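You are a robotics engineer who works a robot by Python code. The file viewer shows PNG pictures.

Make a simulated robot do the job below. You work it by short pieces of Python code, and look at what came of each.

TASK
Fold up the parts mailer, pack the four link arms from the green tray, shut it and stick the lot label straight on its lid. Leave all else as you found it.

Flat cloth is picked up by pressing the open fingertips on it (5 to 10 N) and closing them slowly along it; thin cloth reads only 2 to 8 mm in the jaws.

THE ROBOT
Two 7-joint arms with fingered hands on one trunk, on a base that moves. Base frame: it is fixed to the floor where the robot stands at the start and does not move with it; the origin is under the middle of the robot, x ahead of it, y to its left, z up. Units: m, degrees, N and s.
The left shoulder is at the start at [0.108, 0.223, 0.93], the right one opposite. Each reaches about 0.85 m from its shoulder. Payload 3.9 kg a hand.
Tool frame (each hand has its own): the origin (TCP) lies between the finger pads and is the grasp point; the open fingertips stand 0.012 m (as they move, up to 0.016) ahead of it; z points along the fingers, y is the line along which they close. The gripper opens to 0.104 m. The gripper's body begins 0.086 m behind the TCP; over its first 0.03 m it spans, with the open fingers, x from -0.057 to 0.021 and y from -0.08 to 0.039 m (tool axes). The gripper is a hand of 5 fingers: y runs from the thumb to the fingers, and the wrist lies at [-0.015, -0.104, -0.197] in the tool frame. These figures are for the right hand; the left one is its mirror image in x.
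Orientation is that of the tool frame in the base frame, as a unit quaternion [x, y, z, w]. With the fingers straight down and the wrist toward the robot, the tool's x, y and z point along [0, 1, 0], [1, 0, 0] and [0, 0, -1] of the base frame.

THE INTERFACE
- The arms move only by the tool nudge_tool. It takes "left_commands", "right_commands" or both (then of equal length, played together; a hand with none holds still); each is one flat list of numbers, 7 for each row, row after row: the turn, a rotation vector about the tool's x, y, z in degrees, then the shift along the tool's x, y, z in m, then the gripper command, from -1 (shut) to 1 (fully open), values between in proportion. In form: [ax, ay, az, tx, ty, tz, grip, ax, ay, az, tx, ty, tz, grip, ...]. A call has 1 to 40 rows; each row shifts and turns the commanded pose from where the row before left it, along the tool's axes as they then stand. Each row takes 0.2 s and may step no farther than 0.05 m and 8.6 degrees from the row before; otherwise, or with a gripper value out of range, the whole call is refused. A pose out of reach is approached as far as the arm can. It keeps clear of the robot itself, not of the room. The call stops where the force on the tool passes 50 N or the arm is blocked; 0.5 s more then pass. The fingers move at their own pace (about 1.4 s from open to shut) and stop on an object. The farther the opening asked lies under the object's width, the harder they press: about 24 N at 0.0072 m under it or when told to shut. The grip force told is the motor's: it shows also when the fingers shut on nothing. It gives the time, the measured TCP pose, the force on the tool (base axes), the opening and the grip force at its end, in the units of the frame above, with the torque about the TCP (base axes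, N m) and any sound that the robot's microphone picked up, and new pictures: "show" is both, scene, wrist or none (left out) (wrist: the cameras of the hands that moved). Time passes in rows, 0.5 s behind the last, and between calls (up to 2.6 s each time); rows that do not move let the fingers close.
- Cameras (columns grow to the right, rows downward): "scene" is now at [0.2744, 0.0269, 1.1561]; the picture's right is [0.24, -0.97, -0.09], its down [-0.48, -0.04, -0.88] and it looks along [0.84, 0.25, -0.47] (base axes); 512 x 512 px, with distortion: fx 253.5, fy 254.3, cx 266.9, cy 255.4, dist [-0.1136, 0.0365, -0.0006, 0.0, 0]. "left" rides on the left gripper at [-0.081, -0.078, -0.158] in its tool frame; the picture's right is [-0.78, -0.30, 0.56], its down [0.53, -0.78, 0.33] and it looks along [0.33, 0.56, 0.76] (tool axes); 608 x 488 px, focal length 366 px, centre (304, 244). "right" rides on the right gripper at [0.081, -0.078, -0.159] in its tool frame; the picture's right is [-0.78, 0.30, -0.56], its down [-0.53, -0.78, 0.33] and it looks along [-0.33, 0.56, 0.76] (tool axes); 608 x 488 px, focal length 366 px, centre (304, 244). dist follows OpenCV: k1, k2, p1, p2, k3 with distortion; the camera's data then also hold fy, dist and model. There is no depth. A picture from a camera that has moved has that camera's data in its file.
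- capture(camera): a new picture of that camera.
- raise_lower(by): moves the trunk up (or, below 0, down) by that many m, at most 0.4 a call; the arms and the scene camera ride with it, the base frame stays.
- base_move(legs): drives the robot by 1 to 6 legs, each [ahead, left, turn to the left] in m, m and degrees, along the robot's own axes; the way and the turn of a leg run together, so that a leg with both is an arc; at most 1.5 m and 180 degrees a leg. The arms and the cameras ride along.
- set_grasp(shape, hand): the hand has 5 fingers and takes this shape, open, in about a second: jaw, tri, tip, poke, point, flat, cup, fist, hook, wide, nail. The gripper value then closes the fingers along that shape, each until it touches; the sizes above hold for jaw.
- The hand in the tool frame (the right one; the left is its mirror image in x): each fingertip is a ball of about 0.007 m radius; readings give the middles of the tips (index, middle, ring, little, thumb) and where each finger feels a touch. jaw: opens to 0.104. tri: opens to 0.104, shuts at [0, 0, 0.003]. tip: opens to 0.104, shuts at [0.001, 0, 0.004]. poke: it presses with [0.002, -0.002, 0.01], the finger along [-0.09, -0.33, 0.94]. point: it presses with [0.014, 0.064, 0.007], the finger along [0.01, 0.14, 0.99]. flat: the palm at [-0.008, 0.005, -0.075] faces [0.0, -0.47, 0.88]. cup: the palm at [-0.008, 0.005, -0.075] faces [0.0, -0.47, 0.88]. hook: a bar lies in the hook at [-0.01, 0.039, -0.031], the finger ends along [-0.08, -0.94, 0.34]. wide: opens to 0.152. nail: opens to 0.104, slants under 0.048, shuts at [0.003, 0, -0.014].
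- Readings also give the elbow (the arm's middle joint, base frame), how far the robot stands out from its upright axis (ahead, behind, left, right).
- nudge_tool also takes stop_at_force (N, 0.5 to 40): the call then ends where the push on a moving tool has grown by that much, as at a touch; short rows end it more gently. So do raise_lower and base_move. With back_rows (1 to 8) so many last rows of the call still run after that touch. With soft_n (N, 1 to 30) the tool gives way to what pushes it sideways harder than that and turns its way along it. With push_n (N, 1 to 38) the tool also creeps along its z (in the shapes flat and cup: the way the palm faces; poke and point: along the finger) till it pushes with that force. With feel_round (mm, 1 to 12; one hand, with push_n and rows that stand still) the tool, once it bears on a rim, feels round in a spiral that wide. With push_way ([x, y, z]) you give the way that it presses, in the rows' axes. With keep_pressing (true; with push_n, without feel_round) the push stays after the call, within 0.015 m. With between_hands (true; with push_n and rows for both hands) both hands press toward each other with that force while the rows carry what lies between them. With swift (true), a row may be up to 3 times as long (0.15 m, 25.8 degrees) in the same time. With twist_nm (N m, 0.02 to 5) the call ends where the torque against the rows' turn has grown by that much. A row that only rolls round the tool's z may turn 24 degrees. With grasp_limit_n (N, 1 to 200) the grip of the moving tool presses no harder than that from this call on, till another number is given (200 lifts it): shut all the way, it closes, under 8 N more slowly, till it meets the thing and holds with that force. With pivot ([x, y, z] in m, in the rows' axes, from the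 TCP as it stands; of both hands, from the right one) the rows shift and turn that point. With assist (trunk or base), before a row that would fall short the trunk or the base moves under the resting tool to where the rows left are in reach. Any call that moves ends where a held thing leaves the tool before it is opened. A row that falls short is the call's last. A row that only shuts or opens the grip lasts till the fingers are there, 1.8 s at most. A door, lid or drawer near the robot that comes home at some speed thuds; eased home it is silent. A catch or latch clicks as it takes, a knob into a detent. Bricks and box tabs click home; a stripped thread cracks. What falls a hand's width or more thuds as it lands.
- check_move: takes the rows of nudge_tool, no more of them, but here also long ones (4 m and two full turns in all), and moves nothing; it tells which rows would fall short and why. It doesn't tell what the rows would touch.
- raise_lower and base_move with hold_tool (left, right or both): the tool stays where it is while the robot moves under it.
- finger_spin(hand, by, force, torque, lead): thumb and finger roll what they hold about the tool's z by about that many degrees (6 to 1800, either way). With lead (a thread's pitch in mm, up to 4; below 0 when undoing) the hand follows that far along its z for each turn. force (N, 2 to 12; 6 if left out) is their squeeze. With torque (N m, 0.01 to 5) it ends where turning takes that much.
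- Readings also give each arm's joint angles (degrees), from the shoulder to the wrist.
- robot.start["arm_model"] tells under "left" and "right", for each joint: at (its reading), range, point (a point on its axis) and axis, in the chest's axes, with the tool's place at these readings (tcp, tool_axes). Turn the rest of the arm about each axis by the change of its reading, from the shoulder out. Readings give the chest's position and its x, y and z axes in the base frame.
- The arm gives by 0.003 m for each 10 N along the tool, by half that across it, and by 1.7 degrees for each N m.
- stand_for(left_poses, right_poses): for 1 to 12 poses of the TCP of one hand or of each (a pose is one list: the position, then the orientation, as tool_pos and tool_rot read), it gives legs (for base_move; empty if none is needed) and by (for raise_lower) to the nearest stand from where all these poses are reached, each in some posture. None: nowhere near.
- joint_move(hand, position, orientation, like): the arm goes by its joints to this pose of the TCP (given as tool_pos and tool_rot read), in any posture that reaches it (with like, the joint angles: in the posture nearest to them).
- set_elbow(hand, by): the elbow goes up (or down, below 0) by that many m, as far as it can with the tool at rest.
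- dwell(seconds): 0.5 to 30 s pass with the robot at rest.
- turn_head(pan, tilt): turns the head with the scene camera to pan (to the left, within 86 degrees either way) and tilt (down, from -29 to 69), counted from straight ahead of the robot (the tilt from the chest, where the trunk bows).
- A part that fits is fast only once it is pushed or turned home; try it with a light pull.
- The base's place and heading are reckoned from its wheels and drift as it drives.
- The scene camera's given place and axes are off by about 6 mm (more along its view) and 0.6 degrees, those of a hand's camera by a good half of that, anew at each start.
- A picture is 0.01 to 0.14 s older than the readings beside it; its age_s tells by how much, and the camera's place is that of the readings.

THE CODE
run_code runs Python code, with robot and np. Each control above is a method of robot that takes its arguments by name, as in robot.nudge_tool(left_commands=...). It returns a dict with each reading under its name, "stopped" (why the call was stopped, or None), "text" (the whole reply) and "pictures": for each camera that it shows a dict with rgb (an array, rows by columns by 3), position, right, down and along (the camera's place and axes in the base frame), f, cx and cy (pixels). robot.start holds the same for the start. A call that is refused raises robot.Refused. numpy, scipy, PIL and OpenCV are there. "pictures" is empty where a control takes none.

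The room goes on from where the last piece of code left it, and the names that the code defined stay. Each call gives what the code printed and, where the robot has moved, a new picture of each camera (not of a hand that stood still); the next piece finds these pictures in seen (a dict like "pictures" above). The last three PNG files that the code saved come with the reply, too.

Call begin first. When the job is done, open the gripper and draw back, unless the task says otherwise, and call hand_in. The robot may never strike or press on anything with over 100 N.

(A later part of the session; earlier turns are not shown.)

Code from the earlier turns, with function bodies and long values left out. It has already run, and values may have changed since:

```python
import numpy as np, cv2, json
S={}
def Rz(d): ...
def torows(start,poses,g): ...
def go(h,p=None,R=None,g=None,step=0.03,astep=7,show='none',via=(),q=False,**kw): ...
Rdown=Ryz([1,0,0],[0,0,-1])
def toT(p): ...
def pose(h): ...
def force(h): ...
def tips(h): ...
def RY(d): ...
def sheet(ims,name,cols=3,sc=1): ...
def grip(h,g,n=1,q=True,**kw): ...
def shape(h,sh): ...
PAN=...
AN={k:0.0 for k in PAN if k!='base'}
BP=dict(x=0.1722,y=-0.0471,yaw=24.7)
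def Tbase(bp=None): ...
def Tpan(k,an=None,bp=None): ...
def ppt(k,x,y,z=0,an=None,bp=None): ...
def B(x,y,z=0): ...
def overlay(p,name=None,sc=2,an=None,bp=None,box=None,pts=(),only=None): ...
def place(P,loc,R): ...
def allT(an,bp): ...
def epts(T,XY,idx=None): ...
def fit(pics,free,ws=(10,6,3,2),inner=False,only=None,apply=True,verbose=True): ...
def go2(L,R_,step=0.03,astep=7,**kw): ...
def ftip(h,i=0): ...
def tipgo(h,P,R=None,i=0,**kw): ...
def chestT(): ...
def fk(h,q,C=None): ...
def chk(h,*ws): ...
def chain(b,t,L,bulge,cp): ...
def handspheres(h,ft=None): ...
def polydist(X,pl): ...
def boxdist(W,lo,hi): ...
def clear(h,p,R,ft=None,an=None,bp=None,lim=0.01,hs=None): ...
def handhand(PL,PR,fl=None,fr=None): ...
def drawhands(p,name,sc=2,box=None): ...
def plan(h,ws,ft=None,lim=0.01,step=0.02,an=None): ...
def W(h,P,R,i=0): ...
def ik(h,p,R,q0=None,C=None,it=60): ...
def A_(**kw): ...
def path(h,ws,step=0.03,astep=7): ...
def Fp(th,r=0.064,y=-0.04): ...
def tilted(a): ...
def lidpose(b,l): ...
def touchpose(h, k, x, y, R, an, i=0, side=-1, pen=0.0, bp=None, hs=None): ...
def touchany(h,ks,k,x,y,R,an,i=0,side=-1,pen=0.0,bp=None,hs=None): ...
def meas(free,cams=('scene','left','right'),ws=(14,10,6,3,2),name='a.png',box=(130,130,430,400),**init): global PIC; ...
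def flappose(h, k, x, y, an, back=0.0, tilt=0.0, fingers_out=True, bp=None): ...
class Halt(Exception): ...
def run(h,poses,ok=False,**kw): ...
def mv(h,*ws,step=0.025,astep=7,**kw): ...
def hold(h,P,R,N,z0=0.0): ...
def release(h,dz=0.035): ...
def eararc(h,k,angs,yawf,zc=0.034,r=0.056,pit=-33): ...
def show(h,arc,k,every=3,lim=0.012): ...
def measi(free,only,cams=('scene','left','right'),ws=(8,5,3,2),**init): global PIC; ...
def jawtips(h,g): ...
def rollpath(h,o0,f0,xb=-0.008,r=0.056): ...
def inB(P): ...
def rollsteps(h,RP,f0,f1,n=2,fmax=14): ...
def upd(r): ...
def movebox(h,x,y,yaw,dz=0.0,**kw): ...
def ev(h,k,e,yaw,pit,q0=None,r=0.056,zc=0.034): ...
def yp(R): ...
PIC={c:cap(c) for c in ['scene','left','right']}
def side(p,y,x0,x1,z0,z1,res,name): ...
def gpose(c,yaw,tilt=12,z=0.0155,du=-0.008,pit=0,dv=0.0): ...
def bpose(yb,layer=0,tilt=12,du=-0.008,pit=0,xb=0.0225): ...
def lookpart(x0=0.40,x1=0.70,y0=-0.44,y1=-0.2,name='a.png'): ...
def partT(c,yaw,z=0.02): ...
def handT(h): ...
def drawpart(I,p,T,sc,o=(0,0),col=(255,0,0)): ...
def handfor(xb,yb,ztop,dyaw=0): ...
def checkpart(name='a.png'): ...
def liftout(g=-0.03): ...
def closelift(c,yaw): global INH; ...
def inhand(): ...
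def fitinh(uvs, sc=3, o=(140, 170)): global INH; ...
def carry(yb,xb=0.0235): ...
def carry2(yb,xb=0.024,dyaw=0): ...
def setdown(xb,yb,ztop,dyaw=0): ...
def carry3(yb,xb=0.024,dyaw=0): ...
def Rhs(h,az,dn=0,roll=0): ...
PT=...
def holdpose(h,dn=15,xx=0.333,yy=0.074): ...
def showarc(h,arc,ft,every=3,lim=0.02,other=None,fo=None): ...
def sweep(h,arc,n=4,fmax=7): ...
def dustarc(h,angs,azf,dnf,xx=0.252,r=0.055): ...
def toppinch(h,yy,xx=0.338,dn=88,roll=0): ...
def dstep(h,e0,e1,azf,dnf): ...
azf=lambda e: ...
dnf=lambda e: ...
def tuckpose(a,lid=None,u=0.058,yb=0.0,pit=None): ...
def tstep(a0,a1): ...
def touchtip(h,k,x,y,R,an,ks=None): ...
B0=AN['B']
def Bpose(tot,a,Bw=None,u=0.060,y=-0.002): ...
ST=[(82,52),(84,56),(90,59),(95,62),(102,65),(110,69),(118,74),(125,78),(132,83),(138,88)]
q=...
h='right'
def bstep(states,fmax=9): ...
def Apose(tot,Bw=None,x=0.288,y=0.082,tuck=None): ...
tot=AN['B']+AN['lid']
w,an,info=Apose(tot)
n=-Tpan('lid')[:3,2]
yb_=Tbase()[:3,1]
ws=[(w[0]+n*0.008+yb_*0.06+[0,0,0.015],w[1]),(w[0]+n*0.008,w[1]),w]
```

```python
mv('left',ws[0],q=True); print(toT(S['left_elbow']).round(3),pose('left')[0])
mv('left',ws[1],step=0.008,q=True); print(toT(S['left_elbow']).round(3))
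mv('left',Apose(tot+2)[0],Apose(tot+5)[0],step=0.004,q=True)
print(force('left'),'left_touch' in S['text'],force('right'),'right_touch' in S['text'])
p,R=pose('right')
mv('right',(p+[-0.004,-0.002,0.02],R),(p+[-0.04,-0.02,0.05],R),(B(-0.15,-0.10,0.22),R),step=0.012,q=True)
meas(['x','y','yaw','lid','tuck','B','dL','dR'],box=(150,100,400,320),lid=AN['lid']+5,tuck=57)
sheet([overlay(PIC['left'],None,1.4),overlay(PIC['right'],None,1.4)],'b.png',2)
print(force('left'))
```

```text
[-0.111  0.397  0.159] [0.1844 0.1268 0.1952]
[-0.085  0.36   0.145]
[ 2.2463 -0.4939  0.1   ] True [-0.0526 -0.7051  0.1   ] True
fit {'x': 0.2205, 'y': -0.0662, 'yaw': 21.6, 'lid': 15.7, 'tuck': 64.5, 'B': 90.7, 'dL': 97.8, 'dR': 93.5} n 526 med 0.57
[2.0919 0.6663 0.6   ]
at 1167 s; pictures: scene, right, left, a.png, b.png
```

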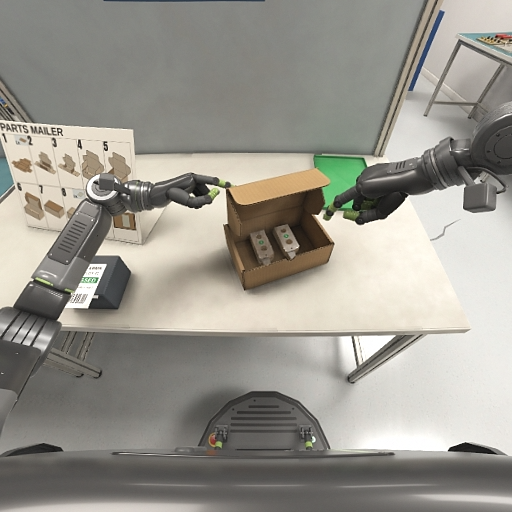

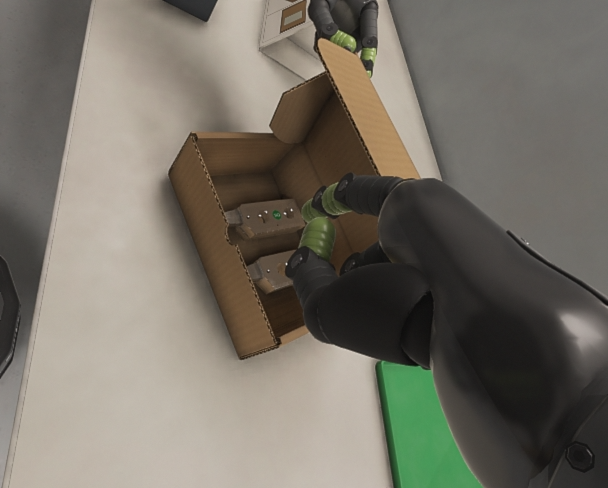

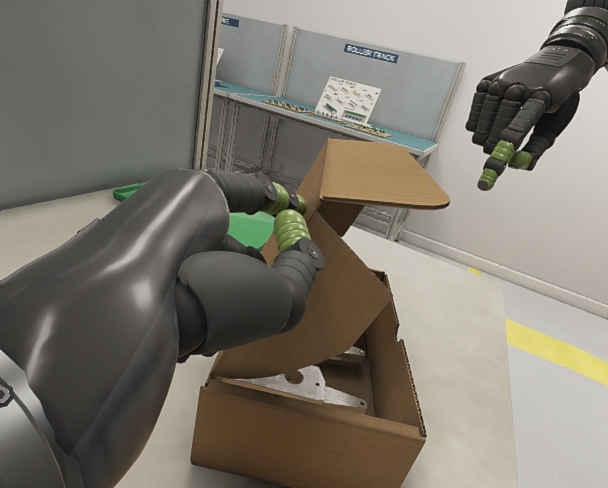

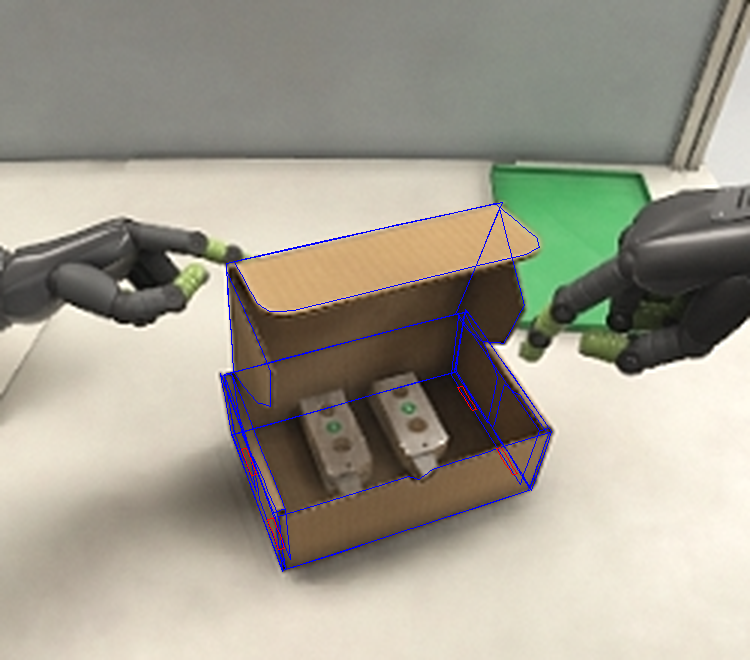

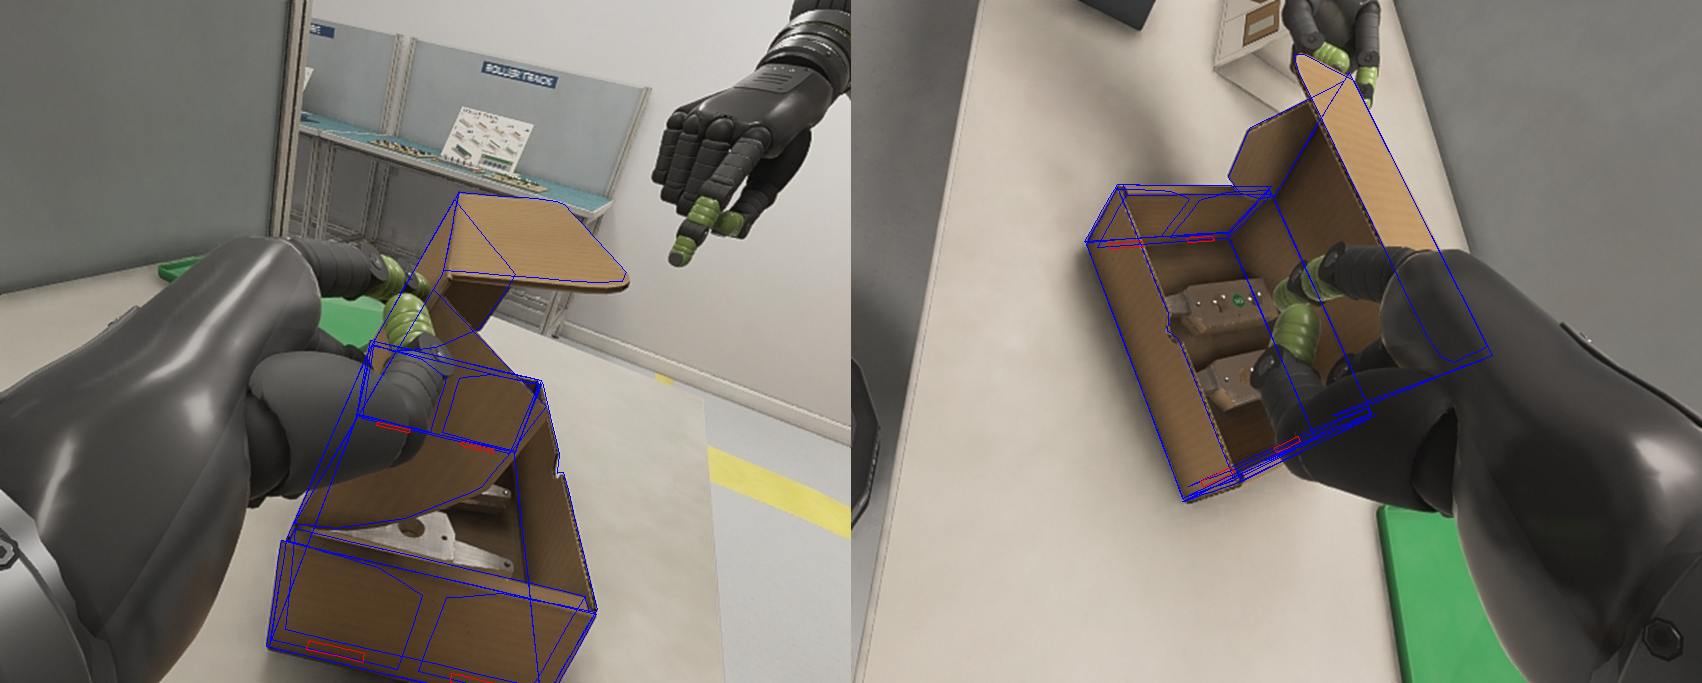

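```python
import inspect
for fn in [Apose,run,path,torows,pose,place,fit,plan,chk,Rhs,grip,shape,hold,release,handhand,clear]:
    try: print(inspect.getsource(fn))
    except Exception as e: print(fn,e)
print(PAN)
meas(['x','y','yaw','lid','tuck','B'],box=(150,100,400,320))
sheet([overlay(PIC['left'],None,1.4),overlay(PIC['right'],None,1.4)],'b.png',2)
print(AN,BP)
```

```text
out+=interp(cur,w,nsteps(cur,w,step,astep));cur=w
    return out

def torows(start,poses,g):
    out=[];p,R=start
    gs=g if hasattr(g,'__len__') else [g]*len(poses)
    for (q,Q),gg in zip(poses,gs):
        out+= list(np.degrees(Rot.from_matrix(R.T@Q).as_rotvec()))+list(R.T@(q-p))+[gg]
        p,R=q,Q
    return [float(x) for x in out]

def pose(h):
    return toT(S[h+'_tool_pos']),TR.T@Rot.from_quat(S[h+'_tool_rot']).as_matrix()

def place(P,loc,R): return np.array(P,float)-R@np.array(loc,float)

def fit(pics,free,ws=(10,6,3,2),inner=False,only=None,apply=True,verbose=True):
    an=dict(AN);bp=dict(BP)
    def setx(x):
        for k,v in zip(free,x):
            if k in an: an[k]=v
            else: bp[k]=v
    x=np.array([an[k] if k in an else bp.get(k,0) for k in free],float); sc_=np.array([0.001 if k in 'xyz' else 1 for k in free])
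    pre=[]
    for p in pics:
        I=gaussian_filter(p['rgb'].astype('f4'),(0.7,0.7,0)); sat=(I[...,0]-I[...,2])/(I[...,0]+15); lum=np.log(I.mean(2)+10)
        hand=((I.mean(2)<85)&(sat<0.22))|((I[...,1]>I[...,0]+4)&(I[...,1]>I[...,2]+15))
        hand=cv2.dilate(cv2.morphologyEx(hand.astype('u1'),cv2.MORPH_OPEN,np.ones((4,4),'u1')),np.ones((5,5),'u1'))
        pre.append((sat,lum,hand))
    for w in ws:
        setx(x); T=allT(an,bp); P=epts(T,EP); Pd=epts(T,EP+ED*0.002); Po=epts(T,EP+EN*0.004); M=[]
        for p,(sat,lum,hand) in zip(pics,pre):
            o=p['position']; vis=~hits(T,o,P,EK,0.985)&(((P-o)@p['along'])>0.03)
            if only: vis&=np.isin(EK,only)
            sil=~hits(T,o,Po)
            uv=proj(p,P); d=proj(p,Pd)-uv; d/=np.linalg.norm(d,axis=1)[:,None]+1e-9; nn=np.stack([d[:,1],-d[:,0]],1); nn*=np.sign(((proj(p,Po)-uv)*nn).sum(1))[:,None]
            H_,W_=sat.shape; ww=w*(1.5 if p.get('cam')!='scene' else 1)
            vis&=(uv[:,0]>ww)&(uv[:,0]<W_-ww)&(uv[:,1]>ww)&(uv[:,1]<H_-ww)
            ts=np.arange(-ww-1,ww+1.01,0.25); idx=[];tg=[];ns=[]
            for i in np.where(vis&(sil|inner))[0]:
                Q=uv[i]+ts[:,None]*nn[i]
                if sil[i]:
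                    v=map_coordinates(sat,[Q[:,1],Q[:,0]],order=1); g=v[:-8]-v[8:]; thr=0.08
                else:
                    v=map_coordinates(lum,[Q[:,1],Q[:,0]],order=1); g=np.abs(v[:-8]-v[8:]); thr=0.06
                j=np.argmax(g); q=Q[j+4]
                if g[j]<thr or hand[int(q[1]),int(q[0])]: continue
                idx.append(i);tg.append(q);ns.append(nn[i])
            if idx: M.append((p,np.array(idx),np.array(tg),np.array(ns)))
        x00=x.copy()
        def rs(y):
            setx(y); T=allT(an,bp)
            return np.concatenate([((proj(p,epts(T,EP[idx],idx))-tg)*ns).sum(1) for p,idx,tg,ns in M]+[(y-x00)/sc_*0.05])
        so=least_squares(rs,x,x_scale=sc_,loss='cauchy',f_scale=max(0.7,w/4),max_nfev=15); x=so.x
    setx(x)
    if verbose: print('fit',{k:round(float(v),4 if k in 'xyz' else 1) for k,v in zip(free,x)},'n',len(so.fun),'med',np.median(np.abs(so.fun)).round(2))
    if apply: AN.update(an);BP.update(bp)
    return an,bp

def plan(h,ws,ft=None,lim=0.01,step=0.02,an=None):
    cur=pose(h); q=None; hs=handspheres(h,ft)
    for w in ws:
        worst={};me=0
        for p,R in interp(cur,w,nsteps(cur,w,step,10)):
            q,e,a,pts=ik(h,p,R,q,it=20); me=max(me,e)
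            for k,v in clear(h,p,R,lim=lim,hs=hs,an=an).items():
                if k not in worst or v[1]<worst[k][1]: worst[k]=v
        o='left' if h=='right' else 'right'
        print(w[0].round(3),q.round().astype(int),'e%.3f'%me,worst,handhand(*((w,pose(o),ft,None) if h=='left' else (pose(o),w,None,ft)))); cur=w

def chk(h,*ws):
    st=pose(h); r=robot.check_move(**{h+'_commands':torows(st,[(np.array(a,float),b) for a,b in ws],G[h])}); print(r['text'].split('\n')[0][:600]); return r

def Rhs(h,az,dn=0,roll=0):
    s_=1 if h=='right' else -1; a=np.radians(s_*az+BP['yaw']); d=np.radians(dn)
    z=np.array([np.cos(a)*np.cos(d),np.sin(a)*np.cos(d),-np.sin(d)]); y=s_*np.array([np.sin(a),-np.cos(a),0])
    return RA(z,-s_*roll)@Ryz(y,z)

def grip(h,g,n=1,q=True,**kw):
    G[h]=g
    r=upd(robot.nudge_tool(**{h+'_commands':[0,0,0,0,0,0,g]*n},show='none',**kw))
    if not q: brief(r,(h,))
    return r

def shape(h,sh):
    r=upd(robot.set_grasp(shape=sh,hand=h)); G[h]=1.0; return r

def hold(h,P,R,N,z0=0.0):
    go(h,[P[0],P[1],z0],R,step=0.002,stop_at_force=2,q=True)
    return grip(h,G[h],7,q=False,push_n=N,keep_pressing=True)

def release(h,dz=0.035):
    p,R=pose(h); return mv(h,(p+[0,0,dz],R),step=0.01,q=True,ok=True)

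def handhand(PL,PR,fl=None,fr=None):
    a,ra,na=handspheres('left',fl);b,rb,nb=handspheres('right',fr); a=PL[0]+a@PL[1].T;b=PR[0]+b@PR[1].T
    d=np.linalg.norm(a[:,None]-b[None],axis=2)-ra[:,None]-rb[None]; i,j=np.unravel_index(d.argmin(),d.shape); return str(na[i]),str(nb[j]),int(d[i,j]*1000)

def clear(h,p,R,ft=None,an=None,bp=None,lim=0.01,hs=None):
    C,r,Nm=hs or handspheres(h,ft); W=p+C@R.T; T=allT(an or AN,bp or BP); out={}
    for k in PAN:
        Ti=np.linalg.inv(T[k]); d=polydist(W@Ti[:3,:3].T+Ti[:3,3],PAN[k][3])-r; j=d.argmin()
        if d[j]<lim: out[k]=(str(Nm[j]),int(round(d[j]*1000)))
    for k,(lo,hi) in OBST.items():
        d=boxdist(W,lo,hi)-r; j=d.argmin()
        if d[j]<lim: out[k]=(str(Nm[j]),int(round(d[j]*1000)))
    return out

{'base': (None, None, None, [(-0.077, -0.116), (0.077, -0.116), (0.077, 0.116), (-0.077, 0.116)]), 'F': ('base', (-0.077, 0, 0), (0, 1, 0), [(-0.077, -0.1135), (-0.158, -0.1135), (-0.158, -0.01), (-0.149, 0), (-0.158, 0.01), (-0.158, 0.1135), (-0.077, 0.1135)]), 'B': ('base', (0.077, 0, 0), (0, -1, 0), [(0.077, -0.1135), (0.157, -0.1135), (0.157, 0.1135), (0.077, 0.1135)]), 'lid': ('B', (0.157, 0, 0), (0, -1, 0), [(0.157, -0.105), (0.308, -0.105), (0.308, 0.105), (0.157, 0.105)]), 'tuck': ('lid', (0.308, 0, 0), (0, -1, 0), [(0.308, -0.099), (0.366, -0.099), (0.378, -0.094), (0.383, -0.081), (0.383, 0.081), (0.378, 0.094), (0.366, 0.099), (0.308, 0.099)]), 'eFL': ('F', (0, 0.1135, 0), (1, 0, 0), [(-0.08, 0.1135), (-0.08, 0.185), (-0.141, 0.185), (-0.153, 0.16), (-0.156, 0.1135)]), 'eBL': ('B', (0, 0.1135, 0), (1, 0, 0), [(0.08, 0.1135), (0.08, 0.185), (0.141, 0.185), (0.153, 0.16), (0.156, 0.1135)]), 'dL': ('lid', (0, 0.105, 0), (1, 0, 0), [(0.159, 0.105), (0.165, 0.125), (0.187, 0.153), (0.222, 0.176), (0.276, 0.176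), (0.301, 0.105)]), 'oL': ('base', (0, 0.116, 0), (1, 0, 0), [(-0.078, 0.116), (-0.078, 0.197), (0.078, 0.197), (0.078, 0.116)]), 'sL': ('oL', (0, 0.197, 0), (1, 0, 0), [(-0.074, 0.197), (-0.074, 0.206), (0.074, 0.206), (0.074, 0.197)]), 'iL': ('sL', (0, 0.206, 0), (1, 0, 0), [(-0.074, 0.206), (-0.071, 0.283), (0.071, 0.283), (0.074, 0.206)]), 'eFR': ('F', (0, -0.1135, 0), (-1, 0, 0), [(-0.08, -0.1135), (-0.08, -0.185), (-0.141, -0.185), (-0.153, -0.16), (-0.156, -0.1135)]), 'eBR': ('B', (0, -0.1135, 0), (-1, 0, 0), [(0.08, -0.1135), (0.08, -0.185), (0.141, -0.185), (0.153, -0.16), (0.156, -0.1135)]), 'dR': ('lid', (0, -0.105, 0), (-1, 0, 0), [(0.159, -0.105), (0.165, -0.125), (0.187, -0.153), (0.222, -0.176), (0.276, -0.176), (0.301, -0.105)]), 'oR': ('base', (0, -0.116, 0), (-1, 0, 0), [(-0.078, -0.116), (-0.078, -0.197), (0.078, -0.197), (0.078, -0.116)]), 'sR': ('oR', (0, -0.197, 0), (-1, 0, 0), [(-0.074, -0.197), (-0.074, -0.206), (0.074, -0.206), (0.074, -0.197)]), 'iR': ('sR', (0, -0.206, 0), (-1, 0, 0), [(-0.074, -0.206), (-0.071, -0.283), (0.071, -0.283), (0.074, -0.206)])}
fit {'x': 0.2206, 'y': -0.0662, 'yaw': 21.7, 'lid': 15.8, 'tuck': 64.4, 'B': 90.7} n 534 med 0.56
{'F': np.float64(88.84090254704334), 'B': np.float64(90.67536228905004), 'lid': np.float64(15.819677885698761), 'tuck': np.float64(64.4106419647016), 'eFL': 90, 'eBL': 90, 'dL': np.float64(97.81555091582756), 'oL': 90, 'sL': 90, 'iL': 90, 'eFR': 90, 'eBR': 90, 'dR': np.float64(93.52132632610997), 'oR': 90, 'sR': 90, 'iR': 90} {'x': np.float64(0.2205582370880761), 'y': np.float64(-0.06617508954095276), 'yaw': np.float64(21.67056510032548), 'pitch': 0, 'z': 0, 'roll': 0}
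at 1167 s; pictures: a.png, b.png
```

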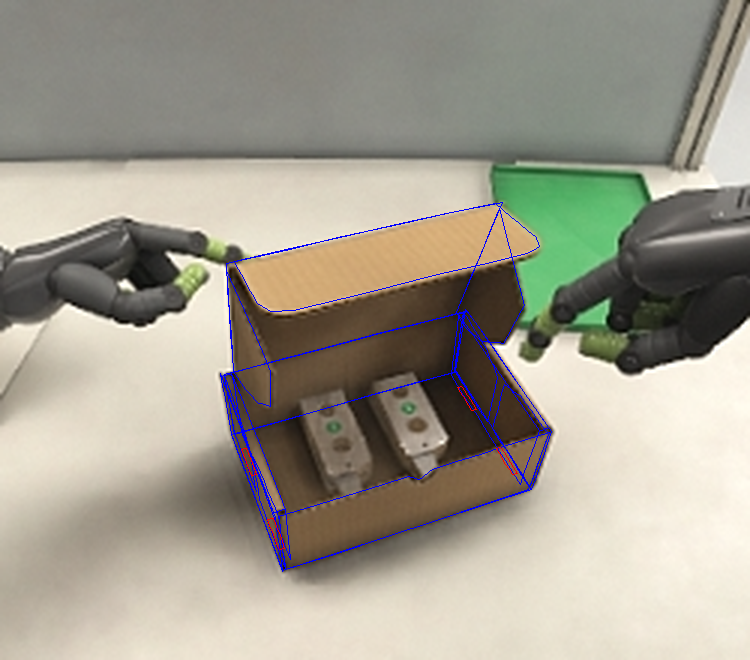

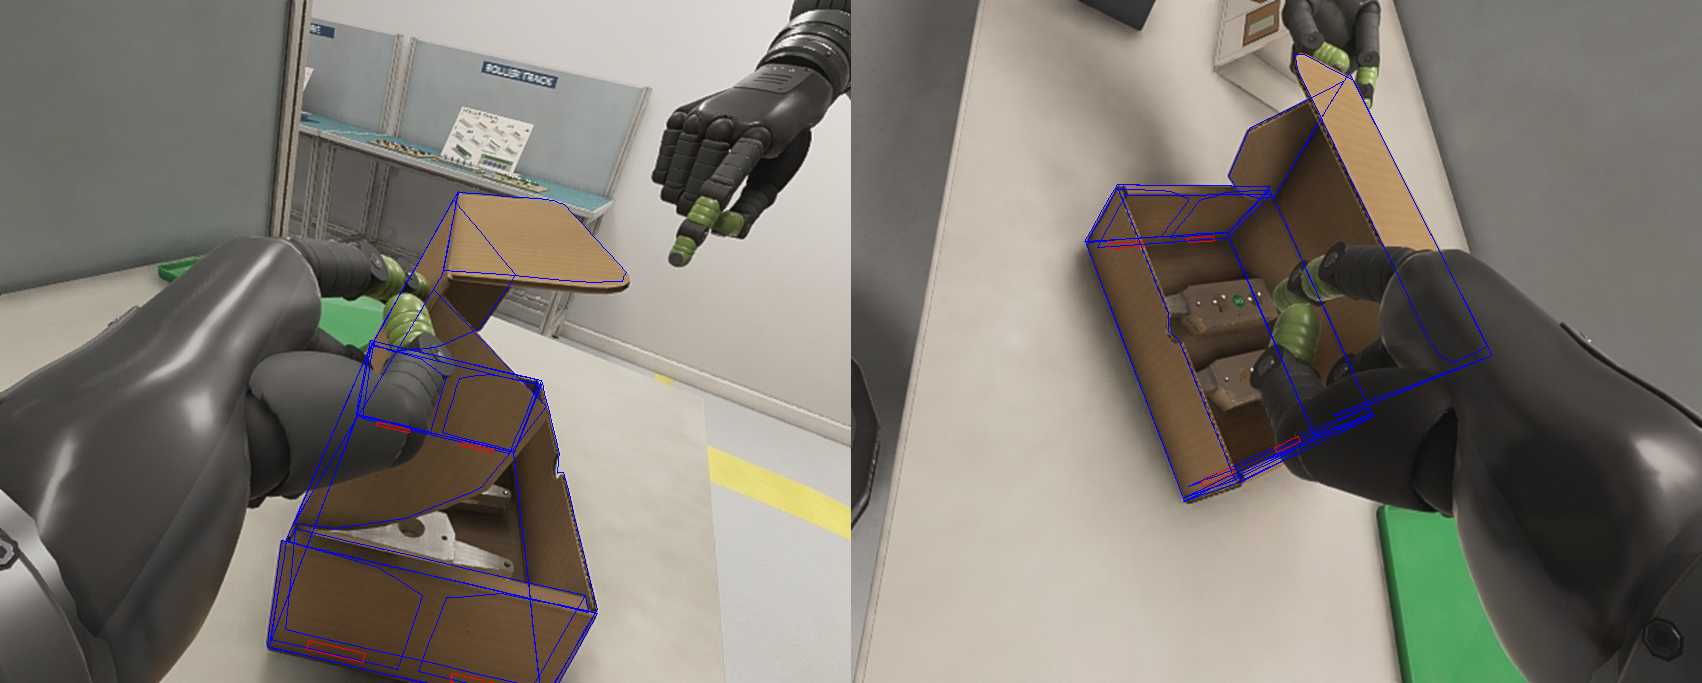

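```python
def astep(ts,fmax=5):
    for t in ts:
        w,an,info=Apose(t); mv('left',w,step=0.006,q=True)
        print(t,force('left').round(1),info)
        if np.linalg.norm(force('left'))>fmax: break
    meas(['x','y','yaw','lid','tuck','B'],box=(150,100,400,320),B=an['B'],lid=an['lid'])
    sheet([overlay(PIC['left'],None,1.4),overlay(PIC['right'],None,1.4)],'b.png',2)
astep([111,116,121,126])
```

```text
111 [1.3 1.2 0.3] ('ind3', np.float64(0.0085), (np.float64(0.012), 'dL:th3'))
116 [1.1 0.6 2. ] ('ind3', np.float64(0.009), (np.float64(0.013), 'lid:th3'))
121 [ 2.5 -0.6  1.2] ('ind3', np.float64(0.009), (np.float64(0.014), 'lid:th3'))
126 [ 1.4 -0.6  1.3] ('ind3', np.float64(0.009), (np.float64(0.015), 'lid:th3'))
fit {'x': 0.2205, 'y': -0.0666, 'yaw': 22.1, 'lid': 33.6, 'tuck': 62.2, 'B': 89.6} n 515 med 0.51
at 1170 s; pictures: scene, left, a.png, b.png
```

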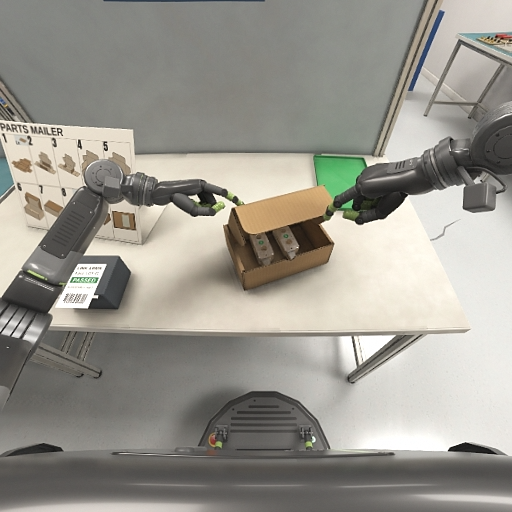

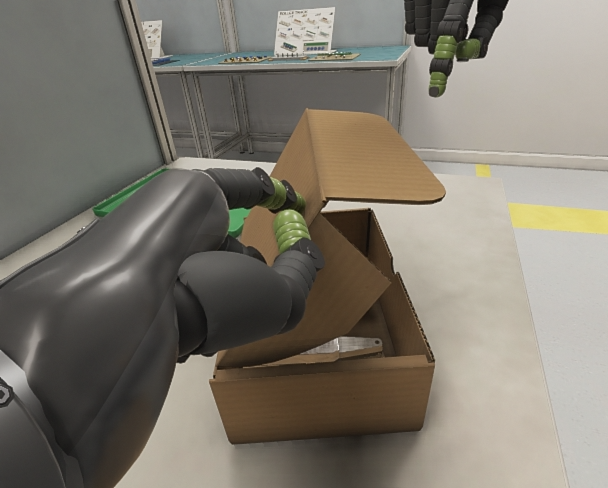

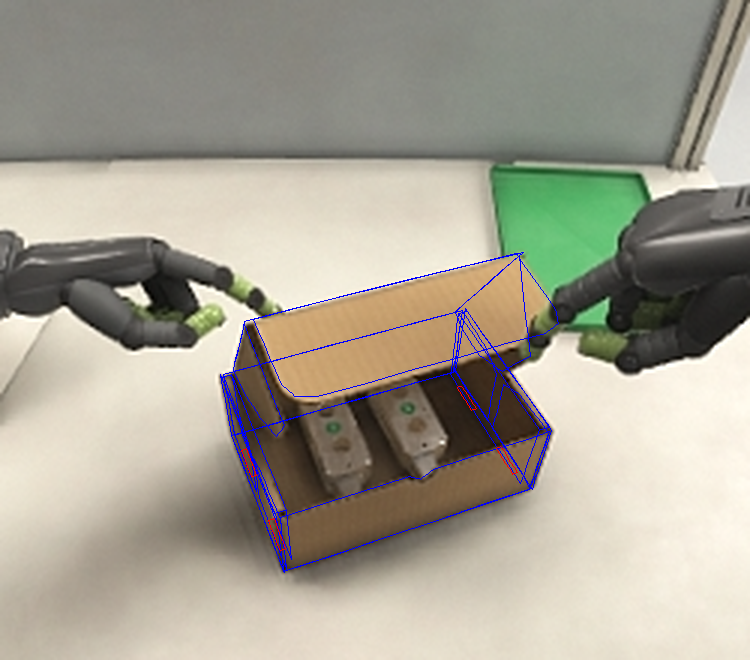

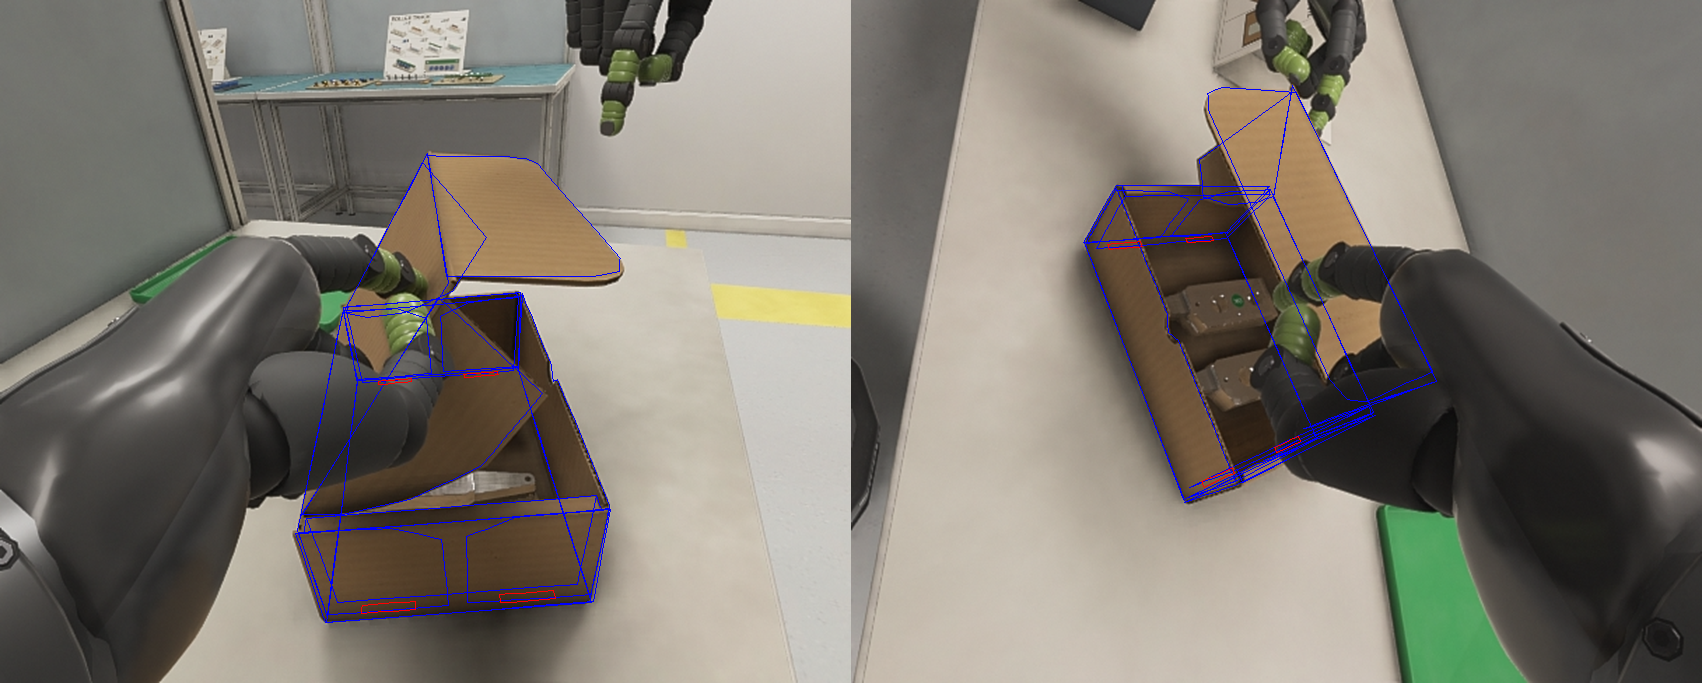

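```python
print(clear('right',*pose('right'),ft=PT['right'],an=A_(lid=52),lim=0.06))
astep([130,134,138,142])
```

```text
{}
130 [0.5 0.2 2. ] ('ind3', np.float64(0.0085), (np.float64(0.016), 'dL:th3'))
134 [0.1 0.4 1.8] ('ind3', np.float64(0.009), (np.float64(0.017), 'lid:th3'))
138 [1.1 0.9 1.7] ('ind3', np.float64(0.009), (np.float64(0.018), 'dL:th3'))
142 [ 2.2 -0.2  0.5] ('ind3', np.float64(0.009), (np.float64(0.018), 'lid:th3'))
fit {'x': 0.2198, 'y': -0.0665, 'yaw': 22.4, 'lid': 48.5, 'tuck': 63.6, 'B': 90.2} n 404 med 0.29
at 1173 s; pictures: scene, left, a.png, b.png
```

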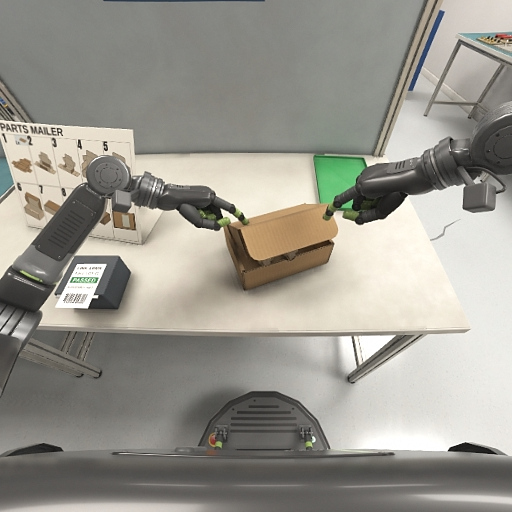

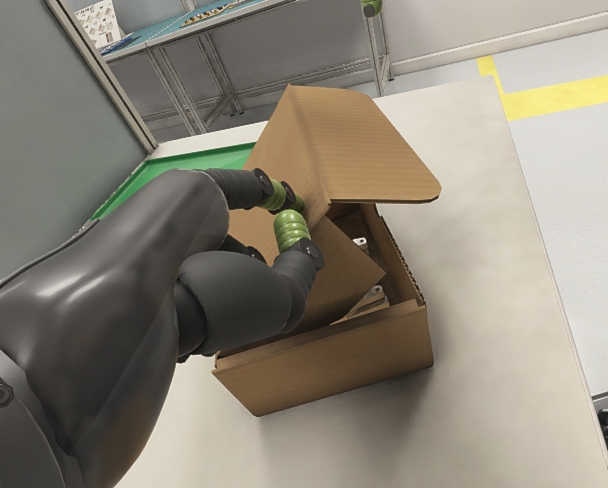

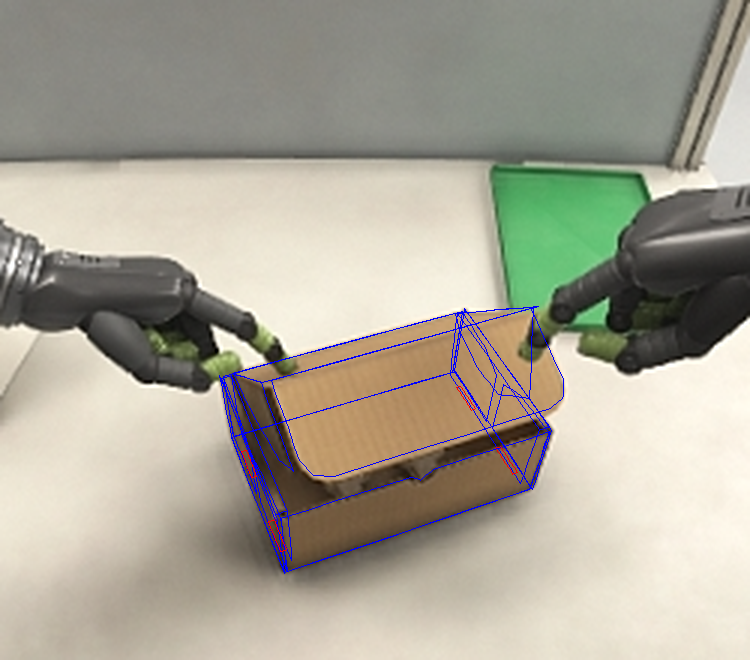

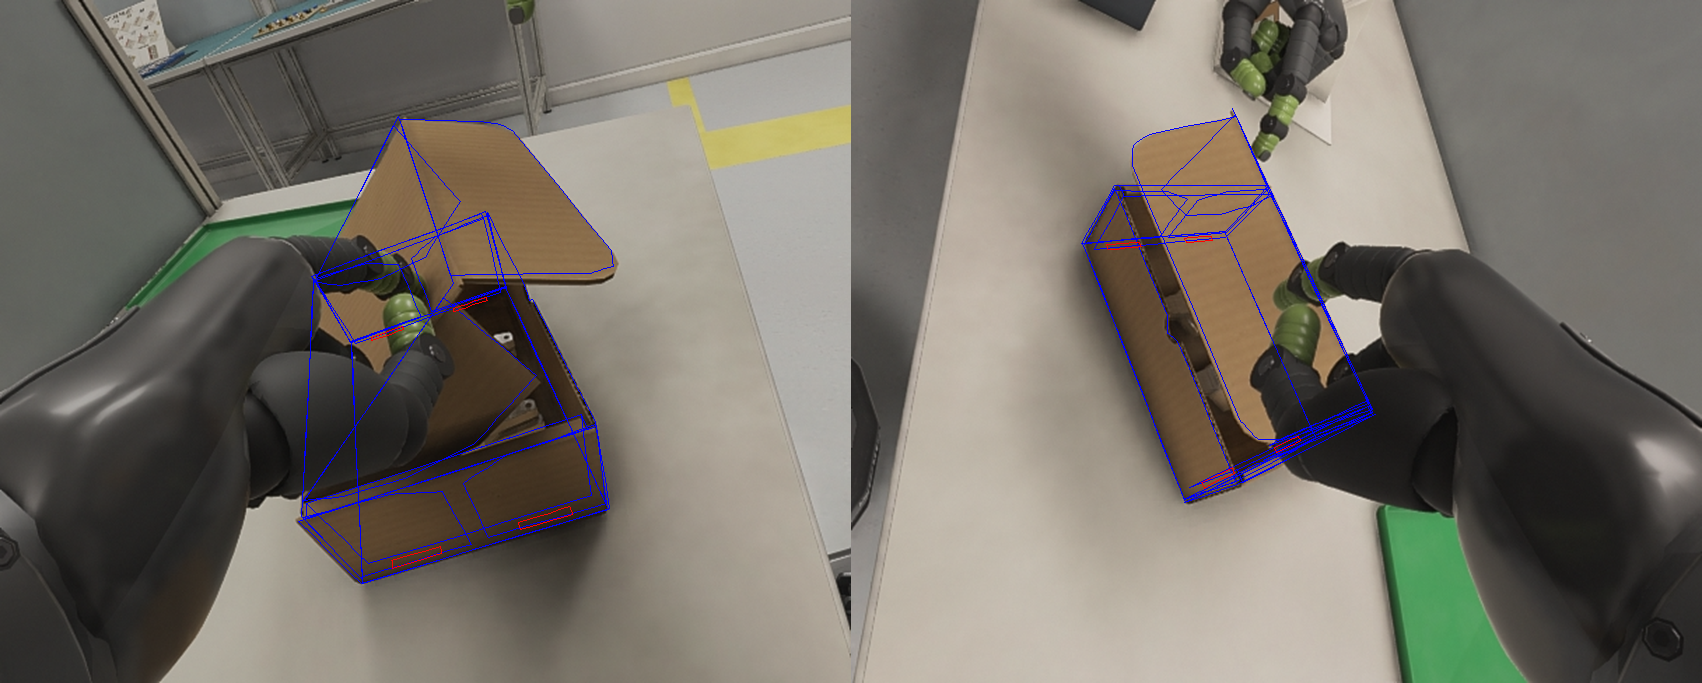

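```python
h='right'
tot=AN['B']+AN['lid']
for a in [50,64,80,95,106]:
    w,an,info=Bpose(tot,a,Bw=AN['B'],u=0.052); print(a,inB(w[0]).round(3),info)
w0,_,_=Bpose(tot,48,Bw=AN['B'],u=0.052)
plan('right',[(w0[0]+[0,0,0.03],w0[1]),w0],ft=PT['right'],lim=0.02)
for t,a in [(145,107),(150,107),(153,107),(156,107)]:
    w,an,info=Bpose(t,a,Bw=AN['B'],u=0.052); print(t,a,inB(w[0]).round(3),info,inB(ppt('tuck',0.383,0,0,an)).round(4),clear('right',*w,ft=PT['right'],an=an,lim=0.015),handhand(Apose(t+3)[0],w,PT['left'],PT['right']))
```

```text
50 [[-0.126 -0.054  0.174]] ('ind3', np.float64(0.009), (np.float64(0.027), 'tuck:th3'))
64 [[-0.127 -0.052  0.158]] ('ind3', np.float64(0.009), (np.float64(0.029), 'tuck:ring1'))
80 [[-0.123 -0.05   0.14 ]] ('ind3', np.float64(0.009), (np.float64(0.029), 'tuck:ring1'))
95 [[-0.115 -0.048  0.125]] ('ind3', np.float64(0.009), (np.float64(0.029), 'tuck:ring1'))
106 [[-0.107 -0.048  0.116]] ('ind3', np.float64(0.009), (np.float64(0.029), 'tuck:ring1'))
[ 0.124 -0.165  0.21 ] [ 87  59 -77 119  96 -58  -4] e0.000 {} ('ind3', 'ind3', 104)
[ 0.124 -0.165  0.18 ] [ 84  59 -79 119  93 -54  -5] e0.000 {'tuck': ('ind3', 14)} ('ind3', 'ind3', 96)
145 107 [[-0.111 -0.047  0.097]] ('ind3', np.float64(0.009), (np.float64(0.028), 'tuck:ring1')) [[-0.0701 -0.      0.0953]] {'tuck': ('ind3', 0)} ('ind3', 'ind2', 84)
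150 107 [[-0.114 -0.047  0.083]] ('ind3', np.float64(0.009), (np.float64(0.027), 'tuck:ring1')) [[-0.0709  0.      0.0824]] {'tuck': ('ind3', 0)} ('ind3', 'ind2', 84)
153 107 [[-0.115 -0.047  0.075]] ('ind3', np.float64(0.009), (np.float64(0.027), 'tuck:lit1')) [[-0.0708  0.      0.0747]] {'F': ('ind3', 12), 'tuck': ('ind3', 0)} ('ind3', 'ind2', 83)
156 107 [[-0.116 -0.047  0.067]] ('ind3', np.float64(0.009), (np.float64(0.022), 'F:ring1')) [[-0.0703  0.      0.067 ]] {'F': ('ind3', 5), 'tuck': ('ind3', 0)} ('ind3', 'ind2', 83)
at 1173 s; pictures: none, as the robot has not moved
```

```python
mv('right',(w0[0]+[0,0,0.03],w0[1]),w0,step=0.015,q=True)
Bw=AN['B']
bstep([(tot,a,Bw,0.052) for a in (58,66,74,82,90)],fmax=6)
print(force('left').round(1))
```

```text
(np.float64(138.66842627012778), 58, np.float64(90.15091308884574), 0.052) [-0.4  0.6 -0.8] None
(np.float64(138.66842627012778), 66, np.float64(90.15091308884574), 0.052) [ 0.5 -0.  -0.9] None
(np.float64(138.66842627012778), 74, np.float64(90.15091308884574), 0.052) [ 0.1 -0.3  0.7] [0.0098, 0.067, 0.0068]
(np.float64(138.66842627012778), 82, np.float64(90.15091308884574), 0.052) [-0.9 -0.4  1.3] [0.0117, 0.0694, 0.0051]
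(np.float64(138.66842627012778), 90, np.float64(90.15091308884574), 0.052) [-1.8  0.2  1. ] [0.0112, 0.0699, 0.0052]
fit {'x': 0.2197, 'y': -0.0687, 'yaw': 22.4, 'lid': 50.5, 'tuck': 84.5, 'B': 89.8} n 370 med 0.48
[ 0.3 -0.5  0. ]
at 1179 s; pictures: scene, right, left, a.png, b.png
```

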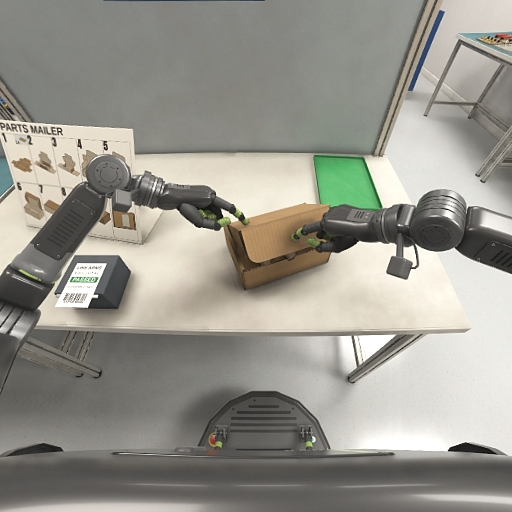

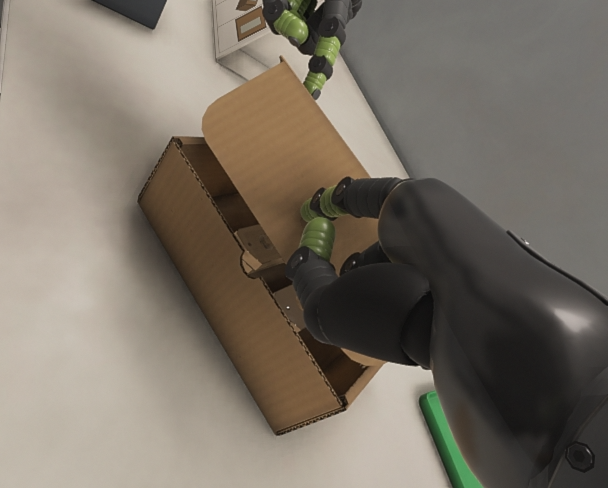

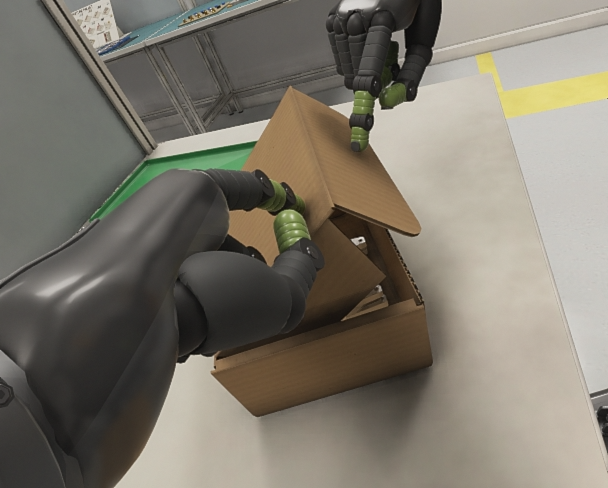

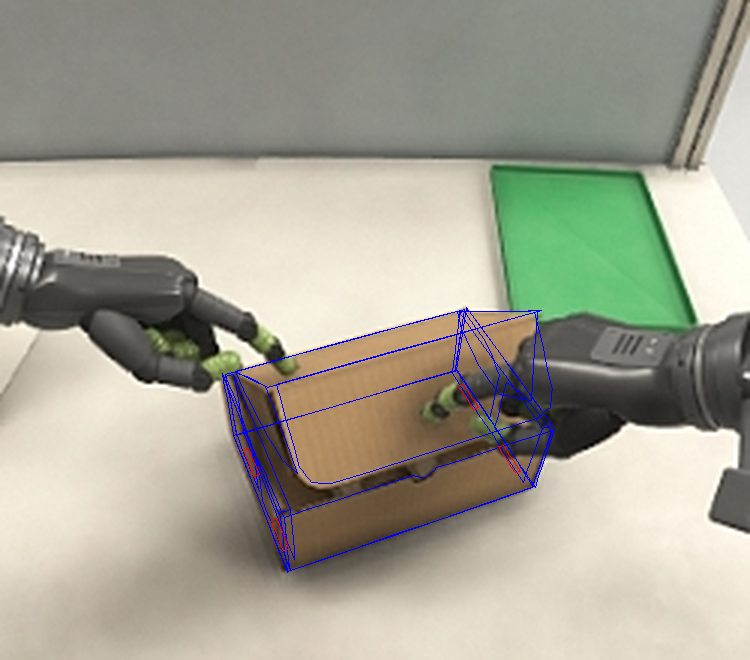

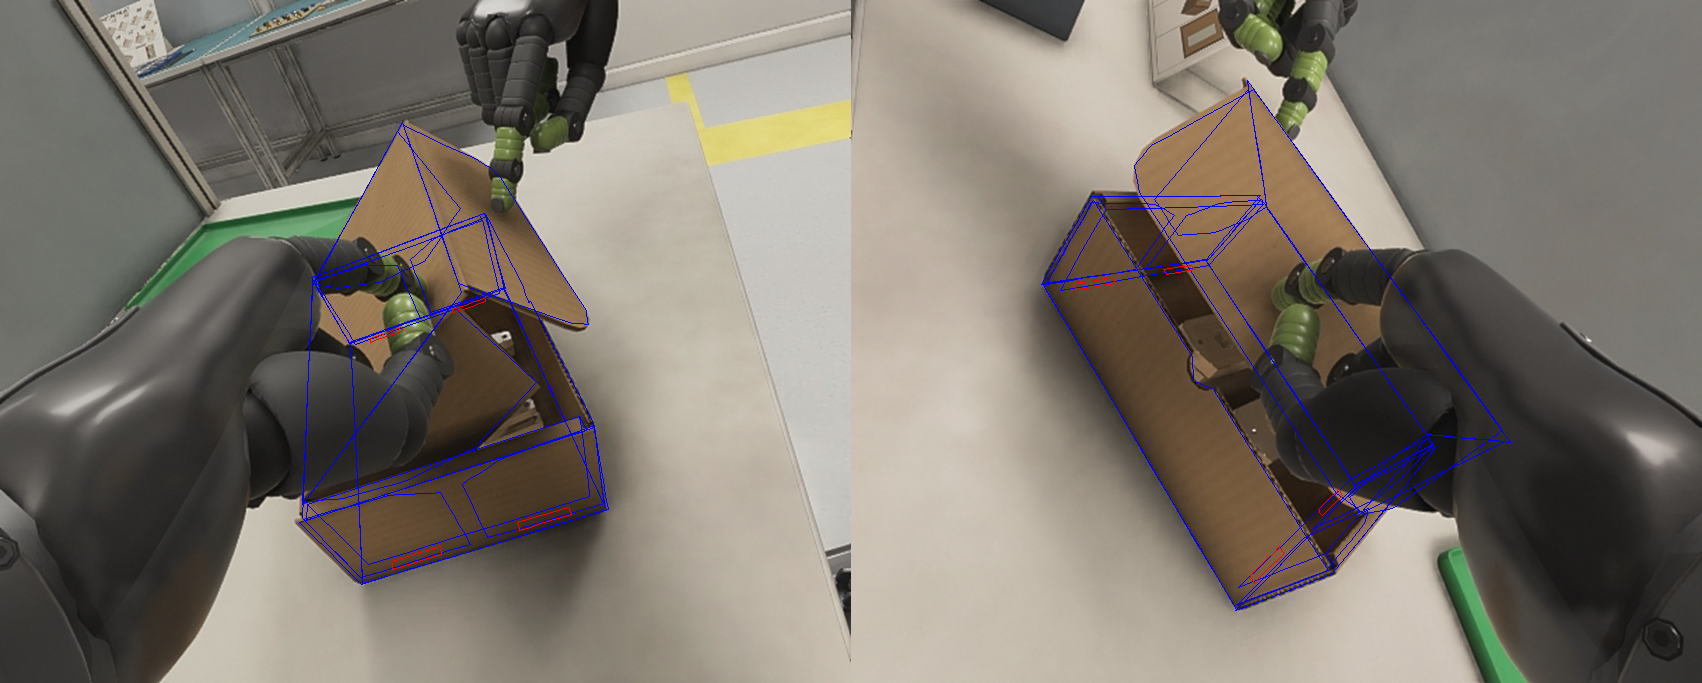

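```python
bstep([(139,a,90,0.052) for a in (96,102,108)],fmax=6)
print(force('left').round(1), inB(ppt('tuck',0.383,0,0)).round(4))
```

```text
(139, 96, 90, 0.052) [-1.3  0.6  2.7] [0.0095, 0.0691, 0.0056]
(139, 102, 90, 0.052) [-2.4 -0.9  1.4] [0.0101, 0.0664, 0.0061]
(139, 108, 90, 0.052) [-2.  -0.6  3. ] [0.0116, 0.07, 0.005]
fit {'x': 0.2342, 'y': -0.0614, 'yaw': 23.7, 'lid': 54.4, 'tuck': 86.0, 'B': 89.8} n 343 med 0.25
[-0.9  0.5 -0.4] [[-0.0932  0.      0.1106]]
at 1181 s; pictures: scene, right, a.png, b.png
```

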